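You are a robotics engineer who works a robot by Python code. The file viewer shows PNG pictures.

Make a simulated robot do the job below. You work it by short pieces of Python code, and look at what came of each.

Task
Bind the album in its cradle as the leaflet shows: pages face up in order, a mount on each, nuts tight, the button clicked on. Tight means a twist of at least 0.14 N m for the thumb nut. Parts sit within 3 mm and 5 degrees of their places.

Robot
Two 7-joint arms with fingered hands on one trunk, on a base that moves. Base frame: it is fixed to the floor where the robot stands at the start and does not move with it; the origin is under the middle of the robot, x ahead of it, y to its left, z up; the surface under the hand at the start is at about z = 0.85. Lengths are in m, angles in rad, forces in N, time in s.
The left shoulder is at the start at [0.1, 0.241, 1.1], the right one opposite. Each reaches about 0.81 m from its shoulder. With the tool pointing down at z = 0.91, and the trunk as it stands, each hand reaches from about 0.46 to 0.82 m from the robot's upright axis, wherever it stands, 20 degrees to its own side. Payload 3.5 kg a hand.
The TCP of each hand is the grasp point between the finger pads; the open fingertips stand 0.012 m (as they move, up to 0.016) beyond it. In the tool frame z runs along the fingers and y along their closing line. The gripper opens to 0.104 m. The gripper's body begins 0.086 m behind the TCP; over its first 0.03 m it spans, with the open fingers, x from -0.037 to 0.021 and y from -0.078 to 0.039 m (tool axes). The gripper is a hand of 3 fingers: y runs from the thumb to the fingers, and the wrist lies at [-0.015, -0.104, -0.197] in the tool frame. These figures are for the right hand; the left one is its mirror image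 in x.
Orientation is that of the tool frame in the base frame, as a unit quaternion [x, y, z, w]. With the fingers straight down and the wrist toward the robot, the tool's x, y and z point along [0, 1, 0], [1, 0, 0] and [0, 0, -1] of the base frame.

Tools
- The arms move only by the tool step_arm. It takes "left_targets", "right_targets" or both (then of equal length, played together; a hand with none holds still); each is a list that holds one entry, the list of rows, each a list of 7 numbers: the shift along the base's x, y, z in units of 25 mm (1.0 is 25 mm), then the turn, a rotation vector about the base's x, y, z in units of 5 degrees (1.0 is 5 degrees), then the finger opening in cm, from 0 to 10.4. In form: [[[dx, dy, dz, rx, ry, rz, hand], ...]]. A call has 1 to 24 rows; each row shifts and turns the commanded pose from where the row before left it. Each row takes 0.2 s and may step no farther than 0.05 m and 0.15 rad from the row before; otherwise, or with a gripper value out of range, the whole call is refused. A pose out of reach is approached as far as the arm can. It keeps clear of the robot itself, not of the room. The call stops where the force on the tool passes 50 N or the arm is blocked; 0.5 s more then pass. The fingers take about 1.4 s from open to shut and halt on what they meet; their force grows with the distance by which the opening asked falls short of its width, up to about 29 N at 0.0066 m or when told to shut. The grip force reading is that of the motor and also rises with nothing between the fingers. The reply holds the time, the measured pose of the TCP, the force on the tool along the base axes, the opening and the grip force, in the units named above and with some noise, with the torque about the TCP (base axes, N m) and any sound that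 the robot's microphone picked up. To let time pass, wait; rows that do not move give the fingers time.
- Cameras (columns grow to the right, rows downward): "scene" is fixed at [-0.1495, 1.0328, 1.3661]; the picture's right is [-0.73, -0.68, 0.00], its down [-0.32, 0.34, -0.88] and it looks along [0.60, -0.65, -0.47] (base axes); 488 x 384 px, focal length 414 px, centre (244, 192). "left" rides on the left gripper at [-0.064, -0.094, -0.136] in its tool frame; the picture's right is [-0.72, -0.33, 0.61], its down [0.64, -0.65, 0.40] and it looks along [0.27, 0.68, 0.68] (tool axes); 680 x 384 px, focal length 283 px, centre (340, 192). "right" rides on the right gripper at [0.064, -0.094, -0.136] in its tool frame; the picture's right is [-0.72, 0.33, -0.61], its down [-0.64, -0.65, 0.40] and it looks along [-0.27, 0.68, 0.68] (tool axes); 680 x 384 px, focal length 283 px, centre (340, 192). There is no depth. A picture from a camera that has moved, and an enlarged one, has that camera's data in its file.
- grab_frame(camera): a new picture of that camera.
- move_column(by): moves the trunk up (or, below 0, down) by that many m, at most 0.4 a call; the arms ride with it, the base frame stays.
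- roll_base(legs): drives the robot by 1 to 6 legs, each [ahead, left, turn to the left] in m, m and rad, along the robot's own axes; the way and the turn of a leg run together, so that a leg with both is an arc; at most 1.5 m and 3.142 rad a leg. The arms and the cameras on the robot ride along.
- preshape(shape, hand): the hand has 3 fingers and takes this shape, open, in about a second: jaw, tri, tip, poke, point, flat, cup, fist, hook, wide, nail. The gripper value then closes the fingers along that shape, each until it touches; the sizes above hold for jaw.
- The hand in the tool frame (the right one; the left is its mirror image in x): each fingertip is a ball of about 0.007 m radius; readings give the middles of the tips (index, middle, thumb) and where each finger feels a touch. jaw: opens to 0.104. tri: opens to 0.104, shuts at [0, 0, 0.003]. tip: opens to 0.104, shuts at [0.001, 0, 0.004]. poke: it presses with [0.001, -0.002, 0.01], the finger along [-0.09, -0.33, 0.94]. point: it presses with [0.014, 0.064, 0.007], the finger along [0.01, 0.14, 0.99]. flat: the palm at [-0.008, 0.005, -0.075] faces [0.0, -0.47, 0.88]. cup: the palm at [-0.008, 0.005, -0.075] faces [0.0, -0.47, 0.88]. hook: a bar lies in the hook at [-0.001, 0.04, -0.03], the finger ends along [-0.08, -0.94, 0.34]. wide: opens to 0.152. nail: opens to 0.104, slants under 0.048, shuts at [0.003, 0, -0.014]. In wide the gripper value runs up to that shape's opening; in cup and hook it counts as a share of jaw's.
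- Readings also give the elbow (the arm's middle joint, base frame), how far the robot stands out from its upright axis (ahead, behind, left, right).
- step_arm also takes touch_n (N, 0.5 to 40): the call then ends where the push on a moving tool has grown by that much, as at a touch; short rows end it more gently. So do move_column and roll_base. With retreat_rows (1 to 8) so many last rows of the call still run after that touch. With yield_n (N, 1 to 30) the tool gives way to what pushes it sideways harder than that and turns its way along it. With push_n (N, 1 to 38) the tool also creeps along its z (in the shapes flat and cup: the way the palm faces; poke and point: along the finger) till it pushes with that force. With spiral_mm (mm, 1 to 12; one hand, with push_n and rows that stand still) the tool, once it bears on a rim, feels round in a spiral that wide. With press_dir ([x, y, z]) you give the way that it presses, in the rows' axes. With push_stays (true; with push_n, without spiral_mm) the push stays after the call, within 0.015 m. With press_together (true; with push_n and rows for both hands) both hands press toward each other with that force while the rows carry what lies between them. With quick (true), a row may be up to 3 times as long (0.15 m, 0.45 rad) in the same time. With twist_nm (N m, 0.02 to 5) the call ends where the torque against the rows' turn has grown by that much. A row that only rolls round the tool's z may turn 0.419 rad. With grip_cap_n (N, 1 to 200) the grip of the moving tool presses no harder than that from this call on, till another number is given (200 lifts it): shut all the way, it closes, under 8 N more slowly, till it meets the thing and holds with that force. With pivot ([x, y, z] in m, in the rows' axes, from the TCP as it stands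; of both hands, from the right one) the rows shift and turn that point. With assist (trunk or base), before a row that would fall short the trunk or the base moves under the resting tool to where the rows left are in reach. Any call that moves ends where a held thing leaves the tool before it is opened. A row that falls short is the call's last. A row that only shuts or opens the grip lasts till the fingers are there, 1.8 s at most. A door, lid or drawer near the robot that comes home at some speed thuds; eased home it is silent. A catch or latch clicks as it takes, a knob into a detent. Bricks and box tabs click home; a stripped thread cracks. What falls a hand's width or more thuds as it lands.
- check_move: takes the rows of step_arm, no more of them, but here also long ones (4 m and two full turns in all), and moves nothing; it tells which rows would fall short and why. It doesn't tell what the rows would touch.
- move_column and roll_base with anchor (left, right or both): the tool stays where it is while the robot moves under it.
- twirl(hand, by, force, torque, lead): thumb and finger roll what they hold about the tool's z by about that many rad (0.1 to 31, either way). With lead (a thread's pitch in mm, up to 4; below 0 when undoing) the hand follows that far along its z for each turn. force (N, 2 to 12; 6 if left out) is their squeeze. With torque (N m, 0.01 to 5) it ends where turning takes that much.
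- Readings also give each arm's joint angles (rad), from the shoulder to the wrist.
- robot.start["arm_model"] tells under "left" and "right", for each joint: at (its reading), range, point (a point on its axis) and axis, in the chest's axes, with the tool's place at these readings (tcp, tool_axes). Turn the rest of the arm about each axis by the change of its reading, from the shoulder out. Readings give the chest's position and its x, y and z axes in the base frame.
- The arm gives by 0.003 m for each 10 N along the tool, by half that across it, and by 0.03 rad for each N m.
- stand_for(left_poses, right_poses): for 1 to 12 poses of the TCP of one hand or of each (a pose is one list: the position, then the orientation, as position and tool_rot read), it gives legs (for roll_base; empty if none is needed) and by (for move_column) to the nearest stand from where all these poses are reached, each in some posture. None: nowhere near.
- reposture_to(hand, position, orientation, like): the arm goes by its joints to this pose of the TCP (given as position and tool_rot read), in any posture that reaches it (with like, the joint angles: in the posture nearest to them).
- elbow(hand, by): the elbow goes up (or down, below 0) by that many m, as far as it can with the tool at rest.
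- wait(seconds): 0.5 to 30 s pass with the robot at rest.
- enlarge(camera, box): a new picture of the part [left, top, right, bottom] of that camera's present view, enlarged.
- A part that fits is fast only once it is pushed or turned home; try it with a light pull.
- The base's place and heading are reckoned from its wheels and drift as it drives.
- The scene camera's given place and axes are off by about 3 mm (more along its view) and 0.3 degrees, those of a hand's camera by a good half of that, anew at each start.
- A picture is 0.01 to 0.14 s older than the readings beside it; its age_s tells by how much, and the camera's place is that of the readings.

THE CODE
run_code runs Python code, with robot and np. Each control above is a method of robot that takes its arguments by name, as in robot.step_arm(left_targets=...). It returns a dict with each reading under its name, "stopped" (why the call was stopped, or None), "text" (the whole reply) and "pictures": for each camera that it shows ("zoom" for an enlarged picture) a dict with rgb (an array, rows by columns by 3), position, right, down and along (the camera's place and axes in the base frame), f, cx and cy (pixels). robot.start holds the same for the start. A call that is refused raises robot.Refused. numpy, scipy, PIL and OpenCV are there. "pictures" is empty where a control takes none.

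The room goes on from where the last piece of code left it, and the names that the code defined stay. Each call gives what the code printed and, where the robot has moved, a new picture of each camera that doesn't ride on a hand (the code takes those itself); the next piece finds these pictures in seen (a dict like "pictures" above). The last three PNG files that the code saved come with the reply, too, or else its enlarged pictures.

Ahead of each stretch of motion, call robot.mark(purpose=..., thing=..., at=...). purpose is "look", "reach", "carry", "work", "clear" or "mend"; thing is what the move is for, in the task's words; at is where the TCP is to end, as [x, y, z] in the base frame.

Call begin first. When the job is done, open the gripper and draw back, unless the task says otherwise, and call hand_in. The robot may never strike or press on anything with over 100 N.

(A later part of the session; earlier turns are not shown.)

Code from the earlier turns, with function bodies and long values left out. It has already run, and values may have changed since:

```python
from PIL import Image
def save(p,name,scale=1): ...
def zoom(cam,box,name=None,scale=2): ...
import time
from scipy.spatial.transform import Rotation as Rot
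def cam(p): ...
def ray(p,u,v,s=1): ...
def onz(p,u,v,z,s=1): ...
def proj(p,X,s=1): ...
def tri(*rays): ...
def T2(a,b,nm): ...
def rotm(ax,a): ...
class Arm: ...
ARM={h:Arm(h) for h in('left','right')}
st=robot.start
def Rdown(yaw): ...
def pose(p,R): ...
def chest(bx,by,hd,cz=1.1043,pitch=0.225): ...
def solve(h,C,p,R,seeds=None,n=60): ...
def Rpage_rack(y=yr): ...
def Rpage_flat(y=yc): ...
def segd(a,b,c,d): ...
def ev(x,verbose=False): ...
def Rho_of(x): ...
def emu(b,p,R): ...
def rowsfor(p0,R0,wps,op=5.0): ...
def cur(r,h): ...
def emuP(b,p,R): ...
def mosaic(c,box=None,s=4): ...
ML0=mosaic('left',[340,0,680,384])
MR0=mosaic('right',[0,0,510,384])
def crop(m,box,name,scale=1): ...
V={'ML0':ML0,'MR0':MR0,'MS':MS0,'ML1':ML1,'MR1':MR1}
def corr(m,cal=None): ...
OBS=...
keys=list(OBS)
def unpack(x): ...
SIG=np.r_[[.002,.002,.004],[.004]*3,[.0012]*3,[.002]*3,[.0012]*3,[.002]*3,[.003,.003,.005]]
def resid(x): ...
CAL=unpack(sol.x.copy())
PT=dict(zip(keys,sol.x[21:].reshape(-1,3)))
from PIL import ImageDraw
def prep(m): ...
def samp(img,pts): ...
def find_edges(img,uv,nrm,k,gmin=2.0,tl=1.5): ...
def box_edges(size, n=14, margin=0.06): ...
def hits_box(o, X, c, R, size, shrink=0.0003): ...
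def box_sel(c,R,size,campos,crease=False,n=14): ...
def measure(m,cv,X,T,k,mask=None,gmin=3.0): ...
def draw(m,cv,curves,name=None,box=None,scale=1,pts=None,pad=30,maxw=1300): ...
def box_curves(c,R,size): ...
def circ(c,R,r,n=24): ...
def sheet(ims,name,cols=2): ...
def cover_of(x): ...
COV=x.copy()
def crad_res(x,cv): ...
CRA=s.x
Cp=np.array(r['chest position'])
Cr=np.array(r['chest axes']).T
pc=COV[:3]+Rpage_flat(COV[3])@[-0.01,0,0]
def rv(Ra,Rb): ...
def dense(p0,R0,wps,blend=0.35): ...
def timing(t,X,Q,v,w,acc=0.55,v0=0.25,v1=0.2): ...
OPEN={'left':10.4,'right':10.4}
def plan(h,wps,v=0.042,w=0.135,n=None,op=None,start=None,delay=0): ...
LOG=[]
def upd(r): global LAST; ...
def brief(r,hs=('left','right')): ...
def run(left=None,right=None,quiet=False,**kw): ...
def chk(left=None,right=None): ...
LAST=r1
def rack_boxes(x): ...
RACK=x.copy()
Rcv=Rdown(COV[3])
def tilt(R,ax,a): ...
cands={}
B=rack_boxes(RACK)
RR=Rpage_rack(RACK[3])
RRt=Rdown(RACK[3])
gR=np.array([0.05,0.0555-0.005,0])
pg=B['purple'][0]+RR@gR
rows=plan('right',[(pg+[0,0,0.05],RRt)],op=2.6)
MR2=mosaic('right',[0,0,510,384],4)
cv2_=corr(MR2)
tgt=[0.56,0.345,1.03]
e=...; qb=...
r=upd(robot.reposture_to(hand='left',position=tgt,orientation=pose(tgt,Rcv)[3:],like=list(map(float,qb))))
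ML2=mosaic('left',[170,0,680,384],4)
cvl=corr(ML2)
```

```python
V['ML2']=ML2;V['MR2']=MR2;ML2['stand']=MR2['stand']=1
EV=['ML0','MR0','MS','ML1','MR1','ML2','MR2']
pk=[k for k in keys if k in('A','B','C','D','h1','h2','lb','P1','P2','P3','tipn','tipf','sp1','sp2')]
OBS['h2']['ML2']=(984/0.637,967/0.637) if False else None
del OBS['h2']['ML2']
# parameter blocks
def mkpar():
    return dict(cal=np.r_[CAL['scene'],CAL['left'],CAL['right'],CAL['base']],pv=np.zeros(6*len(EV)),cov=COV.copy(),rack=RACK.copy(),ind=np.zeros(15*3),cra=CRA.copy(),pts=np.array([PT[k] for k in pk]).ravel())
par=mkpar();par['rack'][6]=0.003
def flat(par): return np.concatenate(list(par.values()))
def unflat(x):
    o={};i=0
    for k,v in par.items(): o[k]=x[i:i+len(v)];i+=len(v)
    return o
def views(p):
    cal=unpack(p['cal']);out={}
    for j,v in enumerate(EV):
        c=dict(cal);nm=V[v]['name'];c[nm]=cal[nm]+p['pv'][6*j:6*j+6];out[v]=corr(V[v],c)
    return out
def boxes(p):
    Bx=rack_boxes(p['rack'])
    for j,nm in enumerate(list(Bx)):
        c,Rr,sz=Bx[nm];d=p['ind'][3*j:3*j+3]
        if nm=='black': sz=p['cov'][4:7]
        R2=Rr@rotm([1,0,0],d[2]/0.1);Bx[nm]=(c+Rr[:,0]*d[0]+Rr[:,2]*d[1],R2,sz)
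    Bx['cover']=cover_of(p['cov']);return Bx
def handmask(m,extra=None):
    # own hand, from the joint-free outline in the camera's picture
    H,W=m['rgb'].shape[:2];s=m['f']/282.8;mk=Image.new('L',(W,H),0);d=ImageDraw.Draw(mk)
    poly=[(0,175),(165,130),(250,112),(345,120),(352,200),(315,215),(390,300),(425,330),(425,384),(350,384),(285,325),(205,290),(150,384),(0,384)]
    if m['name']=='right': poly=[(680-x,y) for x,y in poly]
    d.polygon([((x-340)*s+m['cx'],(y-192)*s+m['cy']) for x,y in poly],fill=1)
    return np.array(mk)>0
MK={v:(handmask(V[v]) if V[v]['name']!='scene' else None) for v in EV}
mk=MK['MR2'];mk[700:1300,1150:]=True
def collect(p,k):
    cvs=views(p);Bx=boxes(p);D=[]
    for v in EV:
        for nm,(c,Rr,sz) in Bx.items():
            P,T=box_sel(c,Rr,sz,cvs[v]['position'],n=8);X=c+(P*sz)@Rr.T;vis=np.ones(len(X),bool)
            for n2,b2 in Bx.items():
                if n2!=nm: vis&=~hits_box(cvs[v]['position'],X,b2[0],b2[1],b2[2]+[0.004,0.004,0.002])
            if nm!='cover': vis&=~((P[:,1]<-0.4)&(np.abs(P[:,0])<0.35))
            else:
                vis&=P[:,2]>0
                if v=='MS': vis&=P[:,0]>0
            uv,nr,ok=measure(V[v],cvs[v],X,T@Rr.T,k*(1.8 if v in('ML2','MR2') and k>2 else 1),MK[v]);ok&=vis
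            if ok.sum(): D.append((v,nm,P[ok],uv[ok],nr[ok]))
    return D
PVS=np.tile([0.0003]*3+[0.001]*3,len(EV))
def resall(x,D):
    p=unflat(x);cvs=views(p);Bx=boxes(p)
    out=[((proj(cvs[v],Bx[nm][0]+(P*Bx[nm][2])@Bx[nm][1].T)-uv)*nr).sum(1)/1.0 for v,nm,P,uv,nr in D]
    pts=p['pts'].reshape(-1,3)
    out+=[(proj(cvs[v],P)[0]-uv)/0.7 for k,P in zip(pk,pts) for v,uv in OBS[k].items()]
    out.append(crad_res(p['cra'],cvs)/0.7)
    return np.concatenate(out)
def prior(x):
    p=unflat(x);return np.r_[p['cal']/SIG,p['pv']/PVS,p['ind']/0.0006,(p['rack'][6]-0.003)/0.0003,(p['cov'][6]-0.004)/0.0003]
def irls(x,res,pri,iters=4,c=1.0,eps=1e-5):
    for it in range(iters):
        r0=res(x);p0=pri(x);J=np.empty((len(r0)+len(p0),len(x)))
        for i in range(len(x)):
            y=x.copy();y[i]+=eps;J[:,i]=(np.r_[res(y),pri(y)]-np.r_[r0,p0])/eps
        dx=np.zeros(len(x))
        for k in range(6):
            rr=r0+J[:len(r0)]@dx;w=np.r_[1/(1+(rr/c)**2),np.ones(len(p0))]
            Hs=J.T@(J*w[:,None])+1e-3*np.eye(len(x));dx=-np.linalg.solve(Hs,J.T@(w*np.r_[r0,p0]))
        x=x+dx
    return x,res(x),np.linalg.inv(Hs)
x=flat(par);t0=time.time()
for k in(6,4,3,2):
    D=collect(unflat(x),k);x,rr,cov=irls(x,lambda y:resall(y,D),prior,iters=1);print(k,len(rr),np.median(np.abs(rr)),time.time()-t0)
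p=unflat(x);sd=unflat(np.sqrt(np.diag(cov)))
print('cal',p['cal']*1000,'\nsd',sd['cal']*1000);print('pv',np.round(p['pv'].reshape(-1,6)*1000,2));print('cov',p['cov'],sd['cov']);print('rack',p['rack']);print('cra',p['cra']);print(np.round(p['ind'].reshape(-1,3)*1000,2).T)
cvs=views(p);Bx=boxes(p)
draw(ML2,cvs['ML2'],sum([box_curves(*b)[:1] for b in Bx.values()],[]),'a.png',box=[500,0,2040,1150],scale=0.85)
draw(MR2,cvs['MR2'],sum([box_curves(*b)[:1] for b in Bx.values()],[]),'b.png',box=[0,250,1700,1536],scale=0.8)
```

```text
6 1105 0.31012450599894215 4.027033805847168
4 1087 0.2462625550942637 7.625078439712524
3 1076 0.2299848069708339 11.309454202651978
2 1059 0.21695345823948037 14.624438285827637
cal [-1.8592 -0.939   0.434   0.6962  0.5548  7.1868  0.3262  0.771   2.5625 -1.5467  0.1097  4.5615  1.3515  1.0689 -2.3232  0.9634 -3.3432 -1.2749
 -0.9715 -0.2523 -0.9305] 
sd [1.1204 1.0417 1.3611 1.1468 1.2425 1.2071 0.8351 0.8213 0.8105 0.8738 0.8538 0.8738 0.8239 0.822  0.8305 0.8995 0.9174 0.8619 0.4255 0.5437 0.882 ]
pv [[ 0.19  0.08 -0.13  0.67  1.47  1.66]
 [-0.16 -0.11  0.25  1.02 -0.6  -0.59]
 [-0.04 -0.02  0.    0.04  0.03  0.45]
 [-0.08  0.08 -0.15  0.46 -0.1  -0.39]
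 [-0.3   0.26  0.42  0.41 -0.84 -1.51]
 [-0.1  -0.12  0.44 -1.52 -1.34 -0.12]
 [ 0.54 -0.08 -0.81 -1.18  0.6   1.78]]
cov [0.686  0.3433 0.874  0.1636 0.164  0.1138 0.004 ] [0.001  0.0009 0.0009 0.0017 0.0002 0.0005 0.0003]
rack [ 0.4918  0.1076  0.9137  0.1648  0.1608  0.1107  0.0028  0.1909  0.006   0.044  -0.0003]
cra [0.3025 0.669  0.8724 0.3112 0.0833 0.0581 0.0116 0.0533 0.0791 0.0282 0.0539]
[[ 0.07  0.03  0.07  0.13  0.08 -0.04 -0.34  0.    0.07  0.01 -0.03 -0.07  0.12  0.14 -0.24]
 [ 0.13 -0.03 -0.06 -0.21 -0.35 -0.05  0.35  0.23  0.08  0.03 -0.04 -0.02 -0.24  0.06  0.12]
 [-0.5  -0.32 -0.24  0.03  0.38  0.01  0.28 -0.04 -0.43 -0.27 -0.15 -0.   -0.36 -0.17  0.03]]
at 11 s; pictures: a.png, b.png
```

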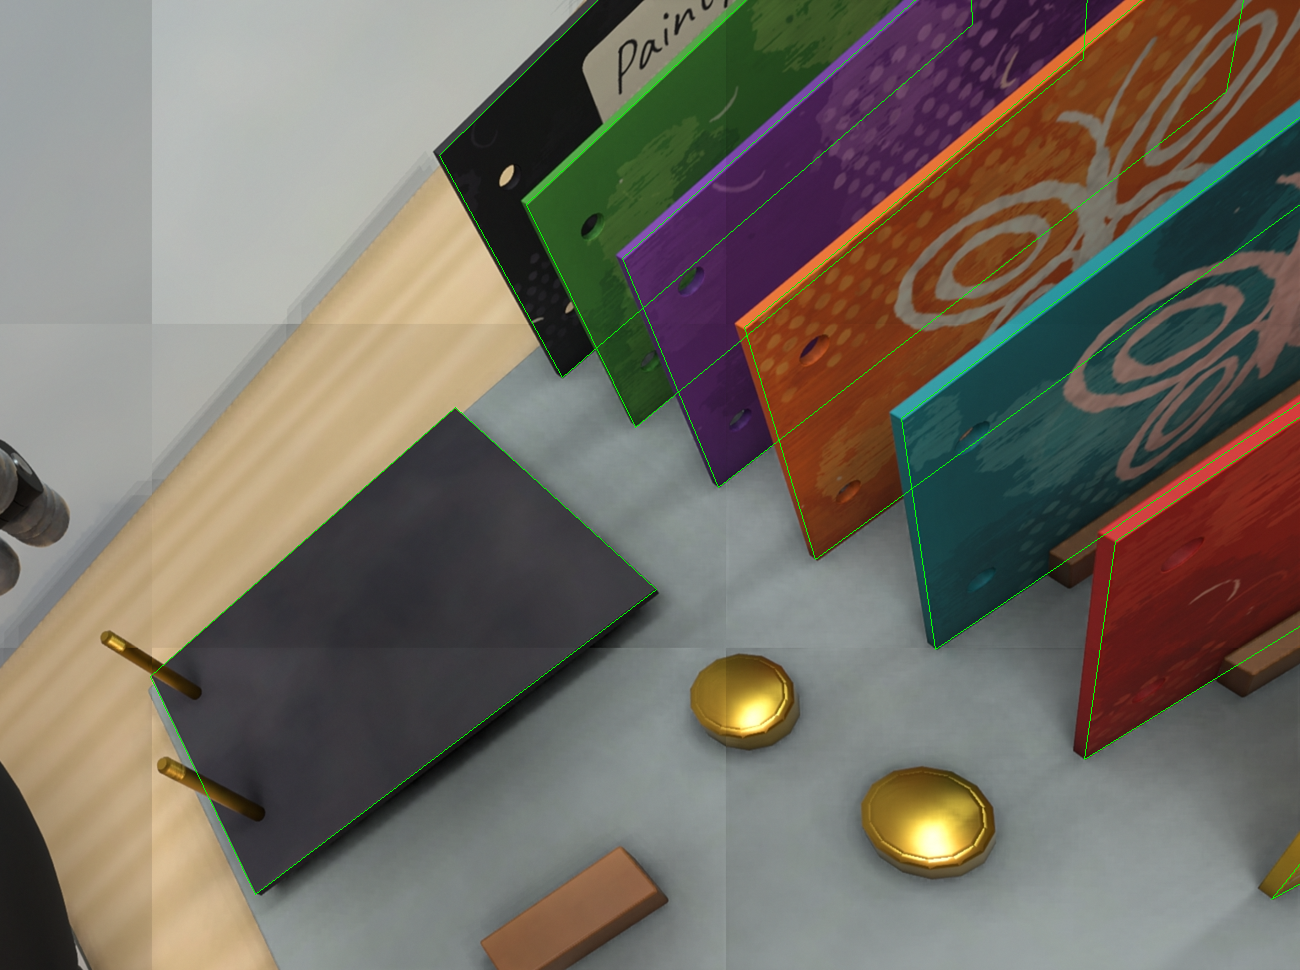

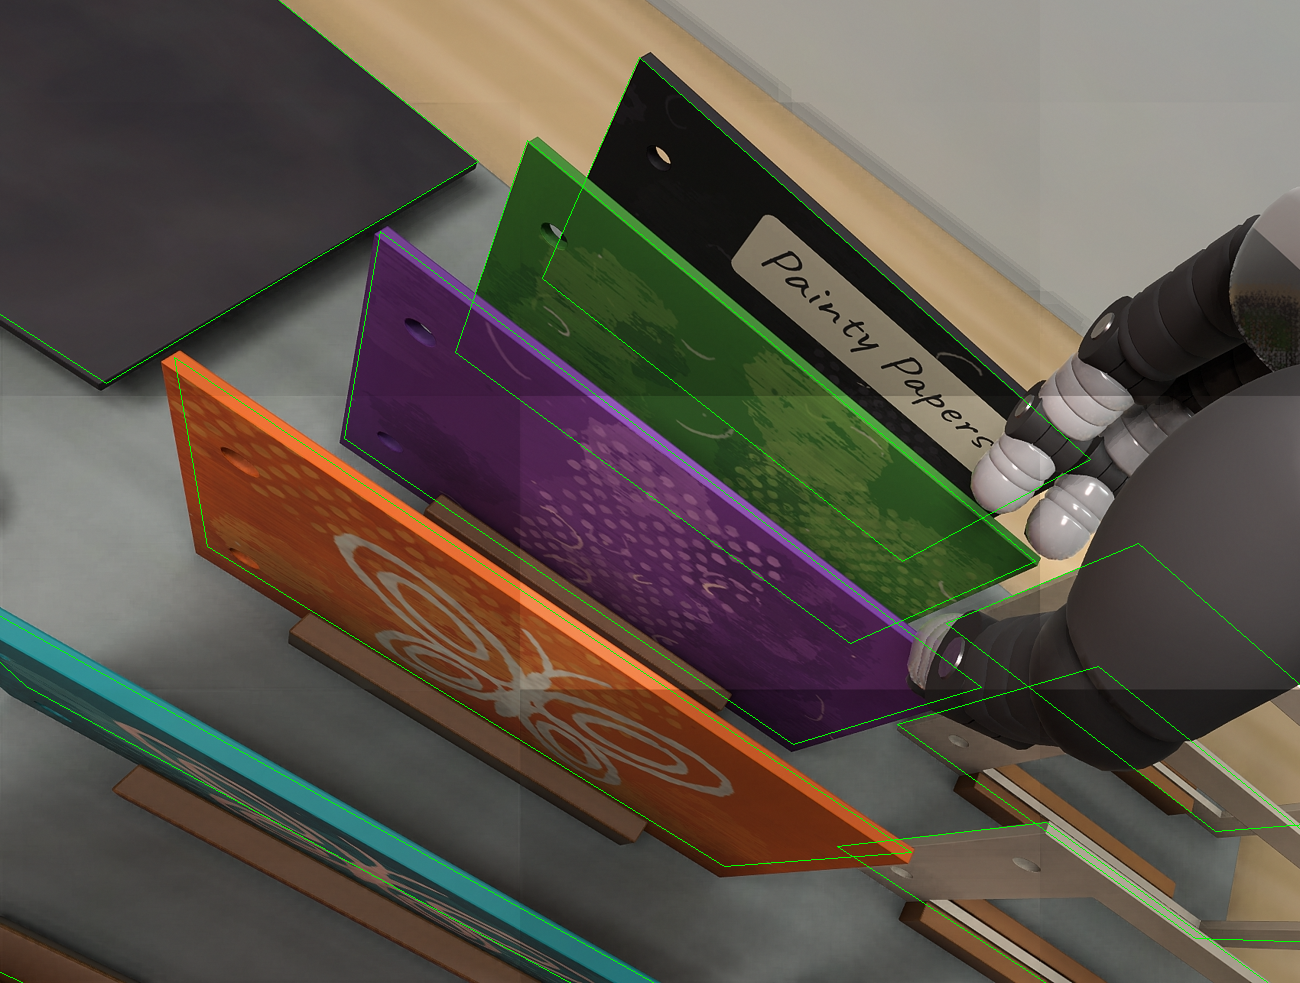

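```python
sc=1300/1700
CP=[('orange',(-1,1,1),(163,362)),('orange',(-1,1,-1),(180,351)),('orange',(-1,-1,1),(196,553)),('orange',(1,-1,1),(721,877)),('orange',(1,1,1),(909,865)),('purple',(-1,1,1),(375,235)),('purple',(-1,1,-1),(387,227)),('purple',(-1,-1,1),(341,442)),('purple',(1,-1,1),(791,752)),('green',(-1,1,1),(528,143)),('green',(1,1,1),(1038,566)),('black',(-1,1,1),(640,59)),('cover',(1,-1,1),(104,384)),('cover',(1,1,1),(476,163))]
def rescp(x):
    p=unflat(x);cvs=views(p);Bx=boxes(p)
    return np.concatenate([proj(cvs['MR2'],Bx[n][0]+Bx[n][1]@(np.array(s)/2*Bx[n][2]))[0]-(np.array(uv)/sc+[0,250]) for n,s,uv in CP])
print(np.round(rescp(x),1))
D=[d for d in D if d[0]!='MR2']
x,rr,cov=irls(x,lambda y:resall(y,D),lambda y:np.r_[prior(y),rescp(y)/0.7],iters=2)
print(np.round(rescp(x),1))
for k in(4,3,2,2):
    D=collect(unflat(x),k*0.99 if k>2 else k);x,rr,cov=irls(x,lambda y:resall(y,D),lambda y:np.r_[prior(y),rescp(y)/1.5],iters=1);print(k,len(rr),np.median(np.abs(rr)))
p=unflat(x);sd=unflat(np.sqrt(np.diag(cov)))
print('cal',p['cal']*1000,'\nsd',sd['cal']*1000);print('pv',np.round(p['pv'].reshape(-1,6)*1000,2));print('cov',p['cov'],sd['cov']);print('rack',p['rack']);print('cra',p['cra']);print(np.round(p['ind'].reshape(-1,3)*1000,2).T)
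cvs=views(p);Bx=boxes(p)
def ballcurve(cv,c,r):
    d=c-cv['position'];d/=np.linalg.norm(d);a=np.cross(d,[0,0,1]);a/=np.linalg.norm(a);return circ(c,np.c_[a,np.cross(d,a),d],r)
def tips(r,h):
    p_,R_=cur(r,h);return [p_+R_@t for t in r[h+'_fingertips']]
CAL=unpack(p['cal'].copy())
c2=corr(MR2);c1=corr(ML2)
draw(MR2,cvs['MR2'],sum([box_curves(*b)[:1] for b in Bx.values()],[]),'a.png',box=[0,250,1700,1536],scale=0.8)
sheet([draw(MR2,c2,[ballcurve(c2,t,0.007) for t in tips(LOG[0],'right')],scale=1.5),draw(ML2,c1,[ballcurve(c1,t,0.007) for t in tips(LAST,'left')[:2]],scale=2)],'b.png')
```

```text
[ 15.4  -5.1  15.2  -4.2  15.2  -8.4   5.2 -13.1   3.5 -16.1   7.8  -3.9   7.8  -3.    5.7  -3.4   4.   -8.6   0.1  -2.6  -2.8  -5.5   0.4  -0.7
   3.6  -0.6   3.8  -1.1]
[-0.8  0.2  0.4  0.5  0.8 -0.1 -1.3  0.6  0.6 -1.1 -0.2 -0.6  0.6 -0.  -0.8  0.8  1.3 -0.2 -0.1 -0.9 -0.7  1.   0.   0.3 -0.4 -0.2  1.2 -0.2]
4 1131 0.17809250088247786
3 1127 0.17063578175985317
2 1113 0.16817799124544552
2 1111 0.168768265216365
cal [-2.1631 -1.4792  1.1289  1.1489  1.0752  8.7798  0.2569  0.9362  2.0111  0.6026 -0.4839  4.8579  0.7994  0.9314 -2.0341  2.3215 -1.3255 -0.7022
 -1.6644  0.3412 -2.2137] 
sd [1.1185 1.0386 1.3494 1.1443 1.2346 1.1879 0.832  0.8198 0.8092 0.8431 0.8229 0.8556 0.8201 0.82   0.8291 0.8273 0.8015 0.8338 0.4205 0.5351 0.8711]
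pv [[ 0.37 -0.03  0.21  0.21  1.03  1.16]
 [-0.15 -0.13 -0.15  1.25 -0.98  0.17]
 [-0.05 -0.03  0.01  0.07  0.07  0.55]
 [-0.07 -0.    0.    0.48 -0.17 -0.1 ]
 [-0.13  0.51 -0.15 -0.44 -0.44 -0.75]
 [-0.28  0.09 -0.09 -0.54 -0.98  0.15]
 [ 0.34 -0.31  0.17 -0.23  1.09  0.41]]
cov [0.6864 0.3428 0.8753 0.1632 0.1639 0.113  0.0041] [0.0009 0.0009 0.0009 0.0015 0.0002 0.0003 0.0002]
rack [0.4909 0.108  0.9151 0.1629 0.16   0.1102 0.003  0.1901 0.0059 0.044  0.0001]
cra [0.3029 0.6687 0.8735 0.3097 0.0832 0.0581 0.0116 0.0532 0.079  0.0281 0.0539]
[[ 0.04 -0.03  0.05  0.03 -0.02 -0.02 -0.05 -0.   -0.01 -0.01 -0.06 -0.05  0.1   0.11 -0.07]
 [-0.02 -0.06 -0.08 -0.05 -0.02  0.   -0.    0.24 -0.03 -0.02  0.03  0.05  0.04 -0.06 -0.01]
 [-0.18 -0.09  0.01 -0.01  0.02  0.12  0.16 -0.26 -0.19 -0.06 -0.08  0.03 -0.02  0.02 -0.02]]
at 11 s; pictures: a.png, b.png
```

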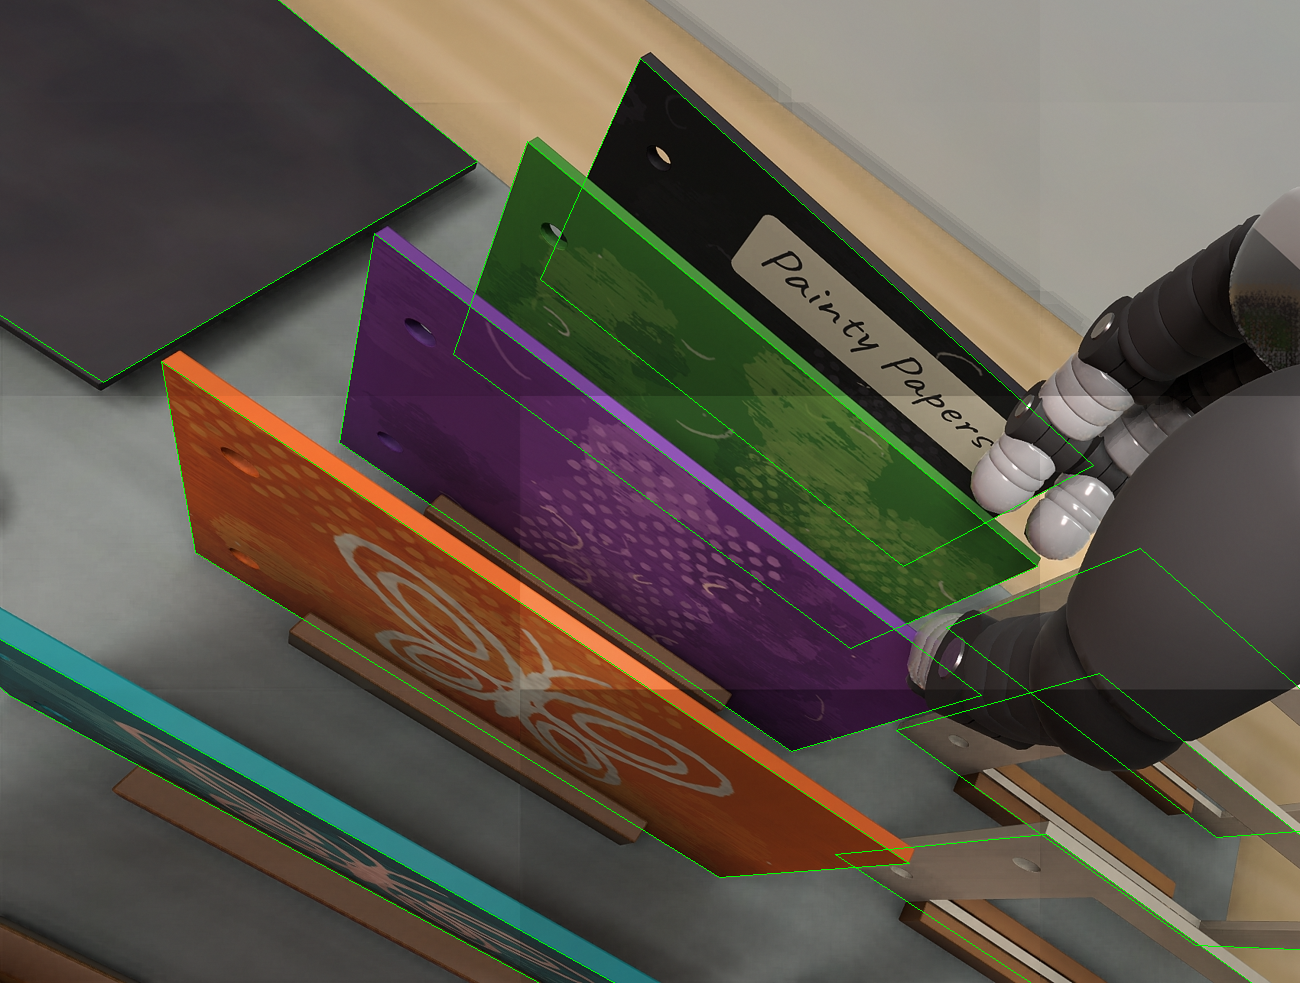

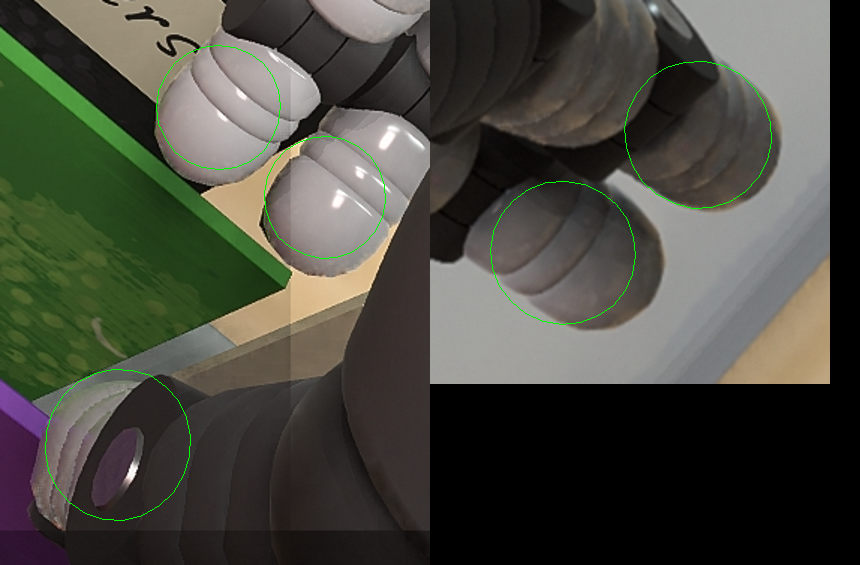

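```python
XB=x.copy();COV=p['cov'].copy();RACK=p['rack'].copy();CRA=p['cra'].copy();COV[4:7]=[0.164,0.114,0.004]
RACK[4:7]=[0.16,0.11,0.003]
Rcv=Rdown(COV[3]);pc=COV[:3]+Rpage_flat(COV[3])@[-0.012,0,0]
OPEN['left']=15.2
rows=plan('left',[(pc+[-0.015,0,0.085],Rcv),(pc+[0,0,0.025],Rcv)],op=12.8)
print(pc,chk(left=rows))
r=run(left=rows);print(r['left_fingertips'],r['left_tool_rot'],np.degrees(rv(Rcv,cur(r,'left')[1])))
ML3=mosaic('left',[170,96,680,384],4);c=corr(ML3)
draw(ML3,c,box_curves(*cover_of(COV))+[ballcurve(c,t,0.007) for t in tips(r,'left')],'a.png',box=[0,0,2040,1152],scale=0.65)
m=mosaic('scene',[150,96,272,192],4);c=corr(m)
draw(m,c,box_curves(*cover_of(COV))+[ballcurve(c,t,0.007) for t in tips(r,'left')],'b.png',box=[0,0,488,384],scale=2.5)
m=mosaic('right',[0,0,170,96],4);crop(m,[0,0,680,384],'c.png',1.5)
```

```text
[0.6845 0.3547 0.8753] (7, 'every row is in reach')
t=12.5 stopped=None
 left p=[0.683, 0.3525, 0.9001] F=[-0.3, -0.6, 0.9] M=[0.0, 0.0, 0.02] op=0.1277 gf=0.1 q=[1.54, 0.09, -0.99, 0.93, 0.66, -1.29, 0.6]
   left joints allow a turn about the tool's z of=[0.698, -0.698] 
 left joints allow a turn about the tool's z of: [0.698, -0.698]
[[-0.006, 0.0701, -0.0058], [0.0112, 0.0708, -0.002], [0.0007, -0.0712, -0.0051]] [0.648, 0.761, 0.001, 0.001] [ 0.0132 -0.1616 -0.1814]
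at 13 s; pictures: scene, a.png, b.png, c.png
```

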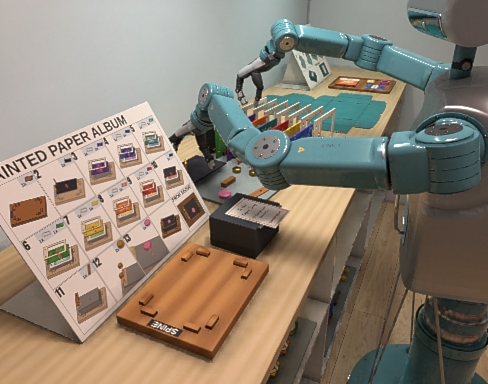

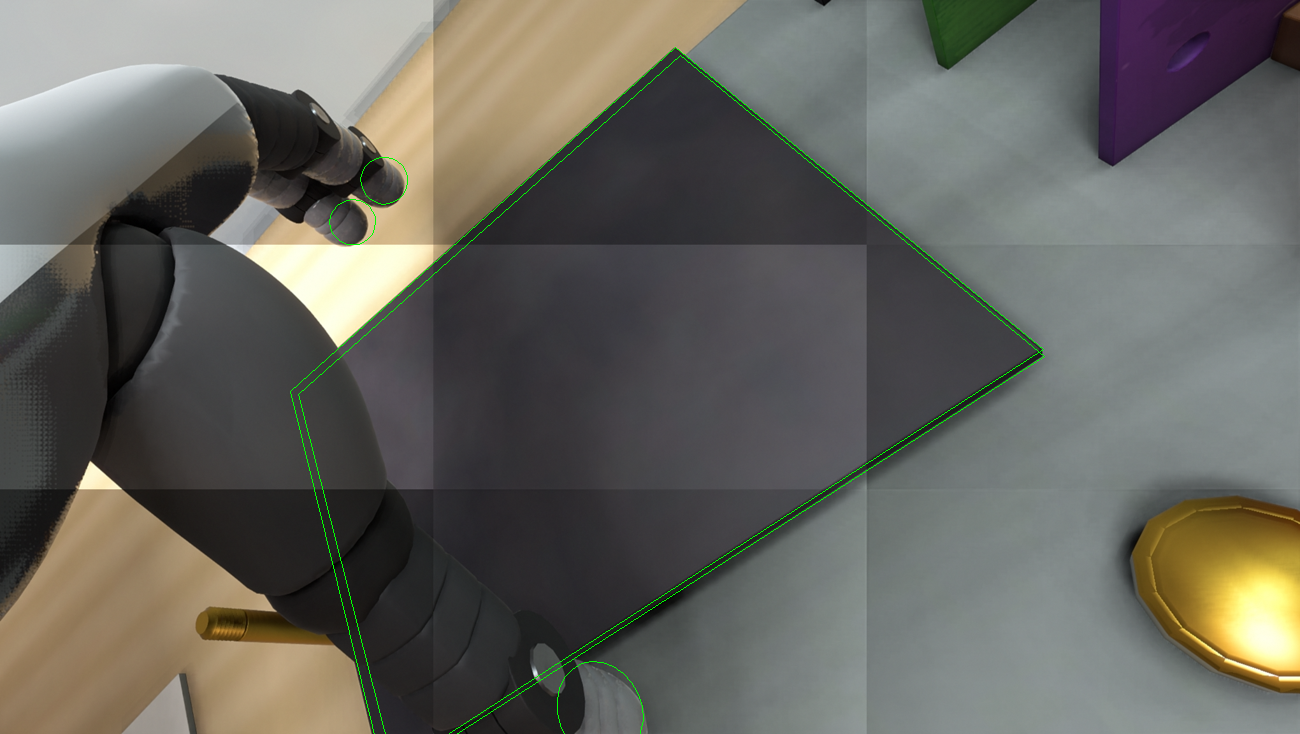

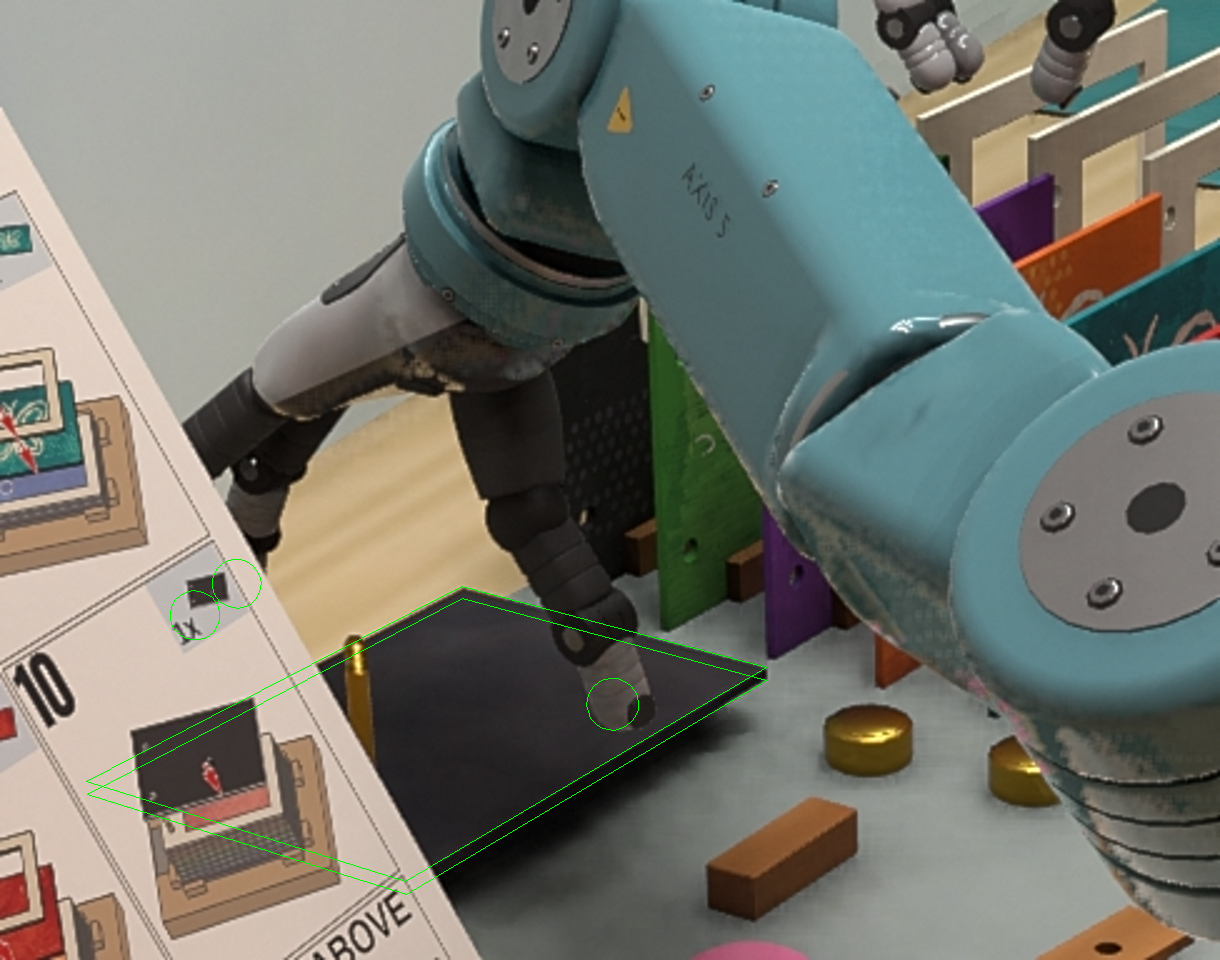

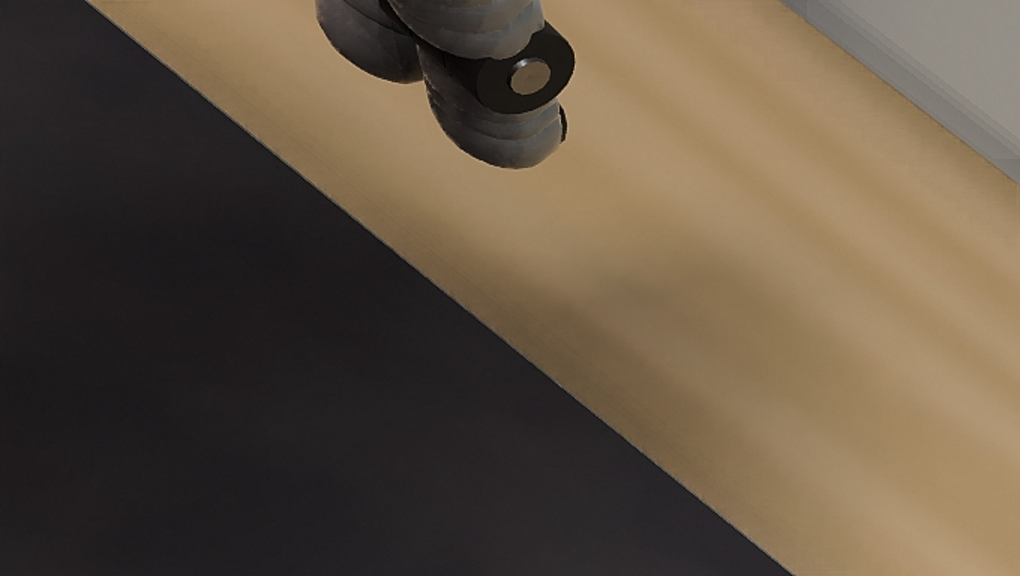

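```python
g=robot.grab_frame(camera='left');print([k for k in g if k!='pictures'],g['text'])
# nominal mounts from the resting start
MOUNT={}
for h,m in(('left',ML0),('right',MR0)):
    p_,R_=cur(st,h);Rc=np.array([m['right'],m['down'],m['along']]).T;U,_,Vt=np.linalg.svd(Rc);Rc=U@Vt
    MOUNT[h]=(R_.T@(m['position']-p_),R_.T@Rc);print(h,MOUNT[h][0],MOUNT[h][1].T)
def tcp_from(m):
    t,Rm=MOUNT[m['name']];Rc=np.array([m['right'],m['down'],m['along']]).T;U,_,Vt=np.linalg.svd(Rc);R_=U@Vt@Rm.T
    return np.array(m['position'])-R_@t,R_
for i in range(4):
    q=robot.grab_frame(camera='left')['pictures']['left'];q['name']='left';print(tcp_from(q)[0],q['along'])
print(tcp_from(ML3)[0],tcp_from(ML2)[0],tcp_from(MR2)[0])
```

```text
['stopped', 'text', 'taken'] taken
left [-0.062  -0.095  -0.1365] [[-0.7182 -0.3263  0.6146]
 [ 0.6411 -0.6536  0.4023]
 [ 0.2704  0.6829  0.6786]]
right [ 0.064  -0.0948 -0.1359] [[-0.7185  0.3257 -0.6146]
 [-0.6412 -0.6527  0.4036]
 [-0.2697  0.684   0.6778]]
[0.6839 0.3516 0.9002] [ 0.6343  0.3734 -0.6769]
[0.6839 0.3516 0.9002] [ 0.6343  0.3734 -0.6769]
[0.6839 0.3516 0.9002] [ 0.6343  0.3734 -0.6769]
[0.6839 0.3516 0.9002] [ 0.6343  0.3734 -0.6769]
[0.6839 0.3516 0.9002] [0.5608 0.3435 1.0284] [0.6995 0.0907 1.0119]
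at 13 s; pictures: none, as the robot has not moved
```

```python
def apply_rows(p,R,rows):
    p=np.array(p,float)
    for x in rows: p=p+np.array(x[:3])*0.025;R=Rot.from_rotvec(np.radians(np.array(x[3:6])*5)).as_matrix()@R
    return p,R
CMD={'left':apply_rows([0.56,0.345,1.03],Rdown(0.1687),rows),'right':(np.array([0.7000,0.0914,1.0124]),cur(LAST,'right')[1])}
print(CMD['left'][0],np.degrees(rv(Rcv,CMD['left'][1])))
_plan=plan
def plan(h,wps,start=None,**kw): return _plan(h,wps,start=start if start is not None else CMD[h],**kw)
def run(left=None,right=None,quiet=False,**kw):
    d={h:[list(x) for x in rw] for h,rw in(('left',left),('right',right)) if rw}
    N=max(len(x) for x in d.values())
    for h in d: d[h]+=[[0,0,0,0,0,0,d[h][-1][6]]]*(N-len(d[h]))
    k=int(np.ceil(N/24));cuts=[0]+[min(N,24*(i+1)) for i in range(k)]
    for a,b in zip(cuts[:-1],cuts[1:]):
        r=upd(robot.step_arm(**{h+'_targets':[d[h][a:b]] for h in d},**kw))
        for h in d: OPEN[h]=d[h][b-1][6];CMD[h]=apply_rows(*CMD[h],d[h][a:b])
        if r['stopped']: break
    for h in d:
        p_,R_=cur(r,h);e=p_-CMD[h][0];er=np.degrees(rv(CMD[h][1],R_))
        if r['stopped'] or np.linalg.norm(e)>0.004 or np.linalg.norm(er)>1.5 or 'push_n' in kw or 'yield_n' in kw:
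            print('  (cmd reset)',h,e*1000,er);CMD[h]=(p_,R_)
        elif not quiet: print('  err',h,np.round(e*1000,1),np.round(er,2))
    if not quiet or r['stopped']: brief(r,tuple(d))
    return r
def still(o,n=1): return [[0,0,0,0,0,0,float(o)]]*n
pcg=np.r_[pc[:2],0.8728]
r=run(left=plan('left',[(pcg,Rcv)],v=0.012))
r=run(left=still(10.0),grip_cap_n=15);print(r['left_fingertips'])
m=mosaic('scene',[150,96,272,192],4);c=corr(m)
draw(m,c,box_curves(*cover_of(COV))[:1],'b.png',box=[0,100,400,384],scale=3)
m=mosaic('right',[0,0,340,192],4);c=corr(m);draw(m,c,box_curves(*cover_of(COV))[:1]+[ballcurve(c,t,0.007) for t in tips(r,'left')[:2]],'c.png',box=[0,0,900,600],scale=1.4)
```

```text
[0.6838 0.3527 0.8995] [-0.136  -0.3359 -0.1508]
  err left [ 0.1 -1.1  0.1] [ 0.01 -0.16 -0.18]
t=13.6 stopped=None
 left p=[0.6846, 0.3536, 0.8729] F=[0.5, -0.6, 0.3] M=[0.0, -0.01, -0.05] op=0.1278 gf=0.0 q=[1.5, 0.09, -1.0, 0.91, 0.63, -1.24, 0.6]
   left joints allow a turn about the tool's z of=[0.698, -0.698] 
 left joints allow a turn about the tool's z of: [0.698, -0.698]
  err left [ 0.  -1.   0.2] [ 0.03 -0.32 -0.18]
t=14.8 stopped=None
 left p=[0.6845, 0.3537, 0.873] F=[-0.8, -0.8, 2.3] M=[-0.03, -0.05, 0.03] op=0.1113 gf=14.9 q=[1.5, 0.09, -1.0, 0.91, 0.63, -1.24, 0.6]
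   left_mean force=[-0.22, -0.09, 0.93]
   left_touch=[[-0.0059, 0.0584, -0.0027], [0.0119, 0.0582, 0.0011], [0.0003, -0.0562, -0.0036]]
   left joints allow a turn about the tool's z of=[0.698, -0.698] 
 left joints allow a turn about the tool's z of: [0.698, -0.698]
[[-0.006, 0.0627, 0.0], [0.0113, 0.0619, 0.0021], [0.0008, -0.0616, 0.0002]]
at 15 s; pictures: scene, b.png, c.png
```

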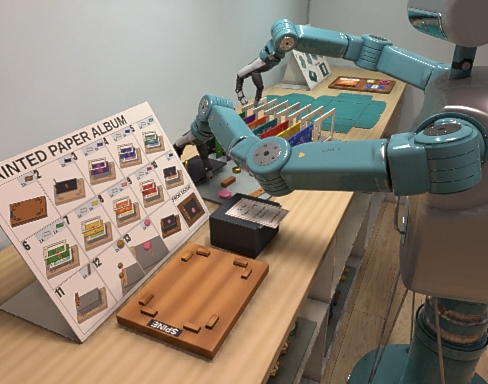

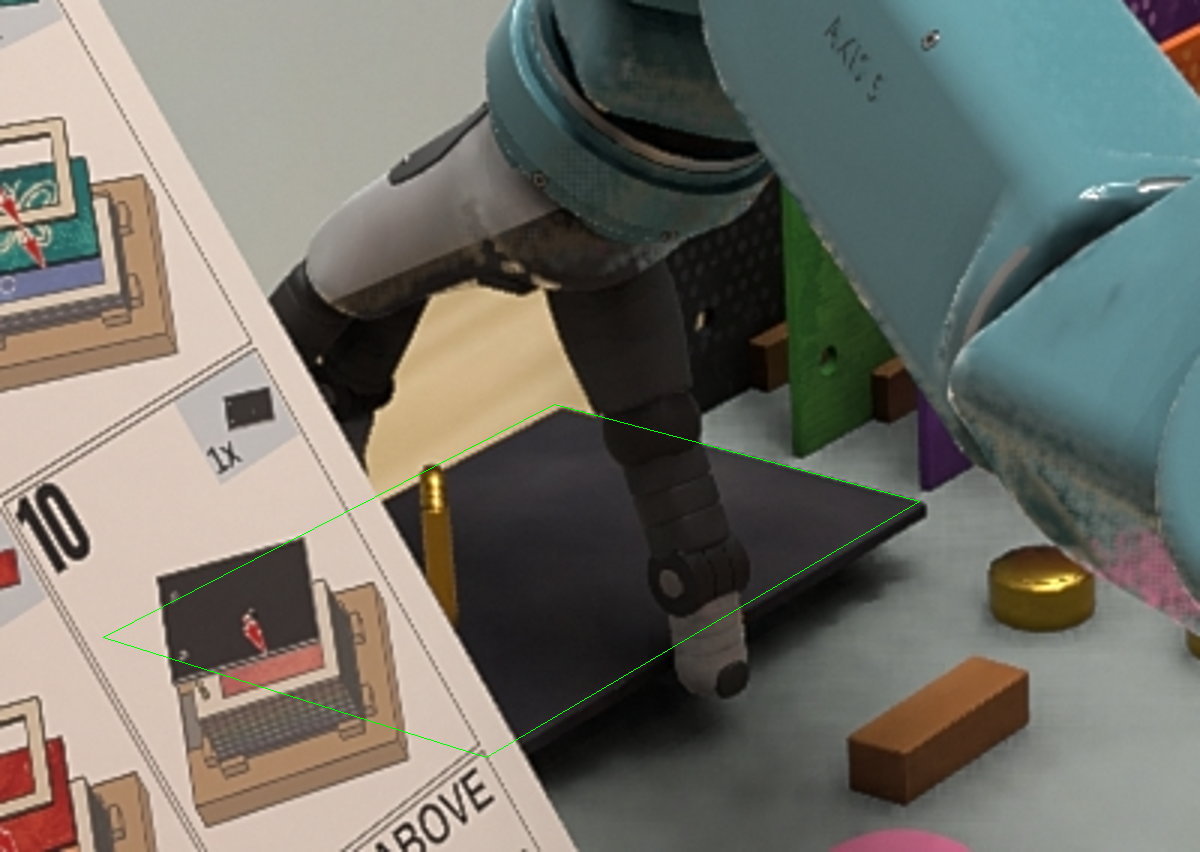

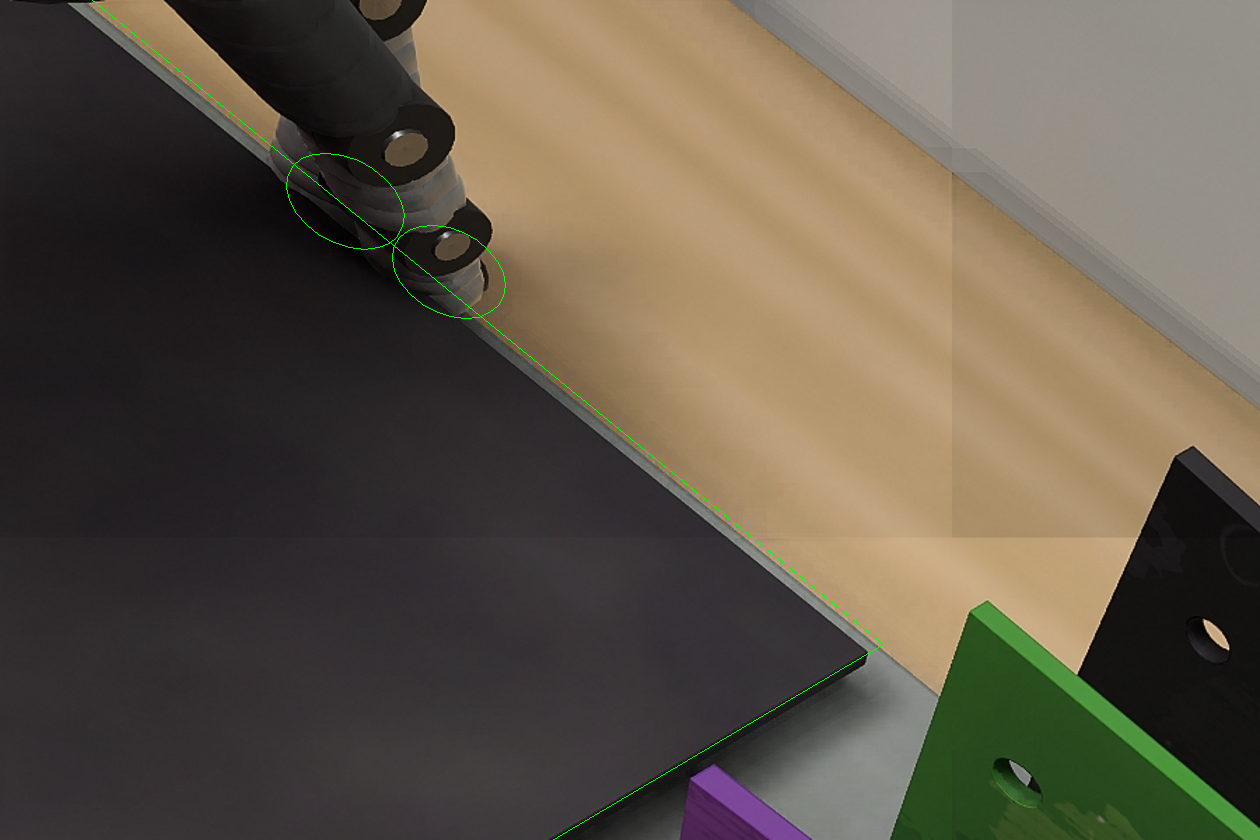

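```python
rg=r
MS4=mosaic('scene',[150,96,272,192],4);MR4=mosaic('right',[0,0,340,192],4);ML4=mosaic('left',[170,96,680,384],4)
V.update(ML3=ML3,MS4=MS4,MR4=MR4,ML4=ML4)
old=unflat(XB);EV=['ML0','MR0','MS','ML1','MR1','ML2','MR2','ML3','MR4','ML4','MS4']
par=dict(old);par['pv']=np.r_[old['pv'],np.zeros(24)];par['held']=np.r_[COV[:3]+[-0.003,0,0],0,0,0]
for v in('ML3','ML4'): MK[v]=handmask(V[v]);MK[v][700:,:1100]=True
MK['MR4']=np.zeros(MR4['rgb'].shape[:2],bool);MK['MR4'][:260,100:400]=True
MK['MS4']=np.ones(MS4['rgb'].shape[:2],bool);MK['MS4'][200:340,120:195]=False;MK['MS4'][230:310,245:315]=False
_boxes=boxes
def boxes(p):
    Bx=_boxes(p)
    if 'held' in p: Bx['held']=(p['held'][:3],Rot.from_rotvec(p['held'][3:]).as_matrix()@Rpage_flat(COV[3]),p['cov'][4:7])
    return Bx
def collect(p,k):
    cvs=views(p);Bx=boxes(p);D=[]
    for v in EV:
        late=v in('MR4','ML4','MS4')
        for nm,(c,Rr,sz) in Bx.items():
            if (nm=='cover' and late) or (nm=='held' and not late) or (v=='MS4' and nm!='held'): continue
            P,T=box_sel(c,Rr,sz,cvs[v]['position'],n=16 if nm in('held','cover') else 8);X=c+(P*sz)@Rr.T;vis=np.ones(len(X),bool)
            for n2,b2 in Bx.items():
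                if n2!=nm and {n2,nm}!={'held','cover'}: vis&=~hits_box(cvs[v]['position'],X,b2[0],b2[1],b2[2]+[0.004,0.004,0.002])
            if nm not in('cover','held'): vis&=~((P[:,1]<-0.4)&(np.abs(P[:,0])<0.35))
            else:
                if v not in('MS4','ML4','ML3','MR4'): vis&=P[:,2]>0
                if v in('MS','MS4'): vis&=P[:,0]>0
            uv,nr,ok=measure(V[v],cvs[v],X,T@Rr.T,k*(2 if (v in('ML3','ML4','MR4') and k>2) else 1),MK[v]);ok&=vis
            if ok.sum(): D.append((v,nm,P[ok],uv[ok],nr[ok]))
    return D
PVS=np.concatenate([[0.0004]*3+[0.0012]*3 if V[v]['name']!='scene' else [1e-5]*6 for v in EV])
pT=np.array([0.68455,0.35365,0.873]);RT_=cur(rg,'left')[1]
def pri2(y,w=1):
    p=unflat(y);c=RT_.T@(p['held'][:3]-pT);Rh=boxes(p)['held'][1]
    e=Rh.T@(pT-p['held'][:3])
    return np.r_[prior(y),rescp(y)/2,w*(e[1]+0.0007)/0.0005,w*(e[2]+0.0013)/0.0007,p['held'][3:5]/0.005,(p['cov'][4:6]-[0.164,0.114])/0.0003,(p['rack'][4:6]-[0.16,0.11])/0.0002]
x=flat(par)
for k in(4,3,2):
    D=collect(unflat(x),k);x,rr,cov=irls(x,lambda y:resall(y,D),lambda y:pri2(y,0),iters=1);print(k,len(rr),np.median(np.abs(rr)))
p=unflat(x);print('free: held',p['held'],'cov',p['cov'],'in tool',RT_.T@(p['held'][:3]-pT))
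x,rr,cov=irls(x,lambda y:resall(y,D),pri2,iters=2);print(np.median(np.abs(rr)))
p=unflat(x);sd=unflat(np.sqrt(np.diag(cov)))
print('cal',p['cal']*1000,'\nsd',sd['cal']*1000);print('pv',np.round(p['pv'].reshape(-1,6)*1000,2));print('cov',p['cov'],'held',p['held'],'in tool',RT_.T@(p['held'][:3]-pT));print('rack',p['rack']);print('cra',p['cra'])
cvs=views(p);Bx=boxes(p)
sheet([draw(ML4,cvs['ML4'],box_curves(*Bx['held'])+[ballcurve(cvs['ML4'],t,0.007) for t in tips(rg,'left')],box=[0,0,2040,1152],scale=0.6),draw(MR4,cvs['MR4'],box_curves(*Bx['held'])[:1]+[ballcurve(cvs['MR4'],t,0.007) for t in tips(rg,'left')[:2]],box=[0,0,1000,600],scale=1.2)],'a.png',1)
```

```text
4 1415 0.1556318416289848
3 1411 0.1464441826227801
2 1394 0.13792298663655428
free: held [ 0.6839  0.3426  0.8758 -0.0007  0.0015  0.0001] cov [0.6861 0.3428 0.8756 0.163  0.1639 0.1137 0.0039] in tool [-0.0108 -0.0024 -0.0028]
0.138140681011085
cal [-3.4576 -1.3765  2.0951  1.3272  0.7257  9.8601  0.0886 -0.0615  3.8995  1.0311 -0.5801  4.7087  1.2057  0.0082 -0.1428  2.6384 -0.9007 -0.3679
 -1.8332  0.7507 -2.1855] 
sd [0.9631 0.8892 1.1918 0.6255 0.7742 0.6747 0.727  0.6594 0.5767 0.8521 0.842  0.8491 0.711  0.6824 0.5831 0.8352 0.8321 0.8404 0.4675 0.578  0.9691]
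pv [[ 0.45 -0.02  0.29  0.38  0.92  1.16]
 [-0.22 -0.11 -0.14  1.23 -1.1   0.17]
 [-0.   -0.    0.    0.   -0.    0.  ]
 [-0.05  0.03 -0.08  0.44  0.03 -0.13]
 [-0.25  0.73 -0.26 -0.22 -0.45 -0.9 ]
 [-0.38  0.06 -0.22 -0.44 -0.96  0.29]
 [ 0.37 -0.33  0.1  -0.2   0.71  0.33]
 [ 0.41  0.17  0.05 -0.57  0.39 -0.02]
 [ 0.24 -0.29  0.28  0.14  0.52  0.26]
 [-0.42 -0.26  0.4   0.56 -0.59  0.4 ]
 [ 0.    0.   -0.   -0.    0.    0.  ]]
cov [0.6883 0.343  0.8747 0.1628 0.164  0.1138 0.0039] held [ 0.6862  0.3429  0.8748 -0.0015  0.0013 -0.0006] in tool [-0.0109 -0.     -0.0018]
rack [0.493  0.1082 0.9145 0.1627 0.16   0.1102 0.003  0.1902 0.0059 0.044  0.0001]
cra [0.305  0.669  0.8728 0.3096 0.0832 0.0582 0.0116 0.0532 0.0791 0.0282 0.0539]
at 15 s; pictures: a.png
```

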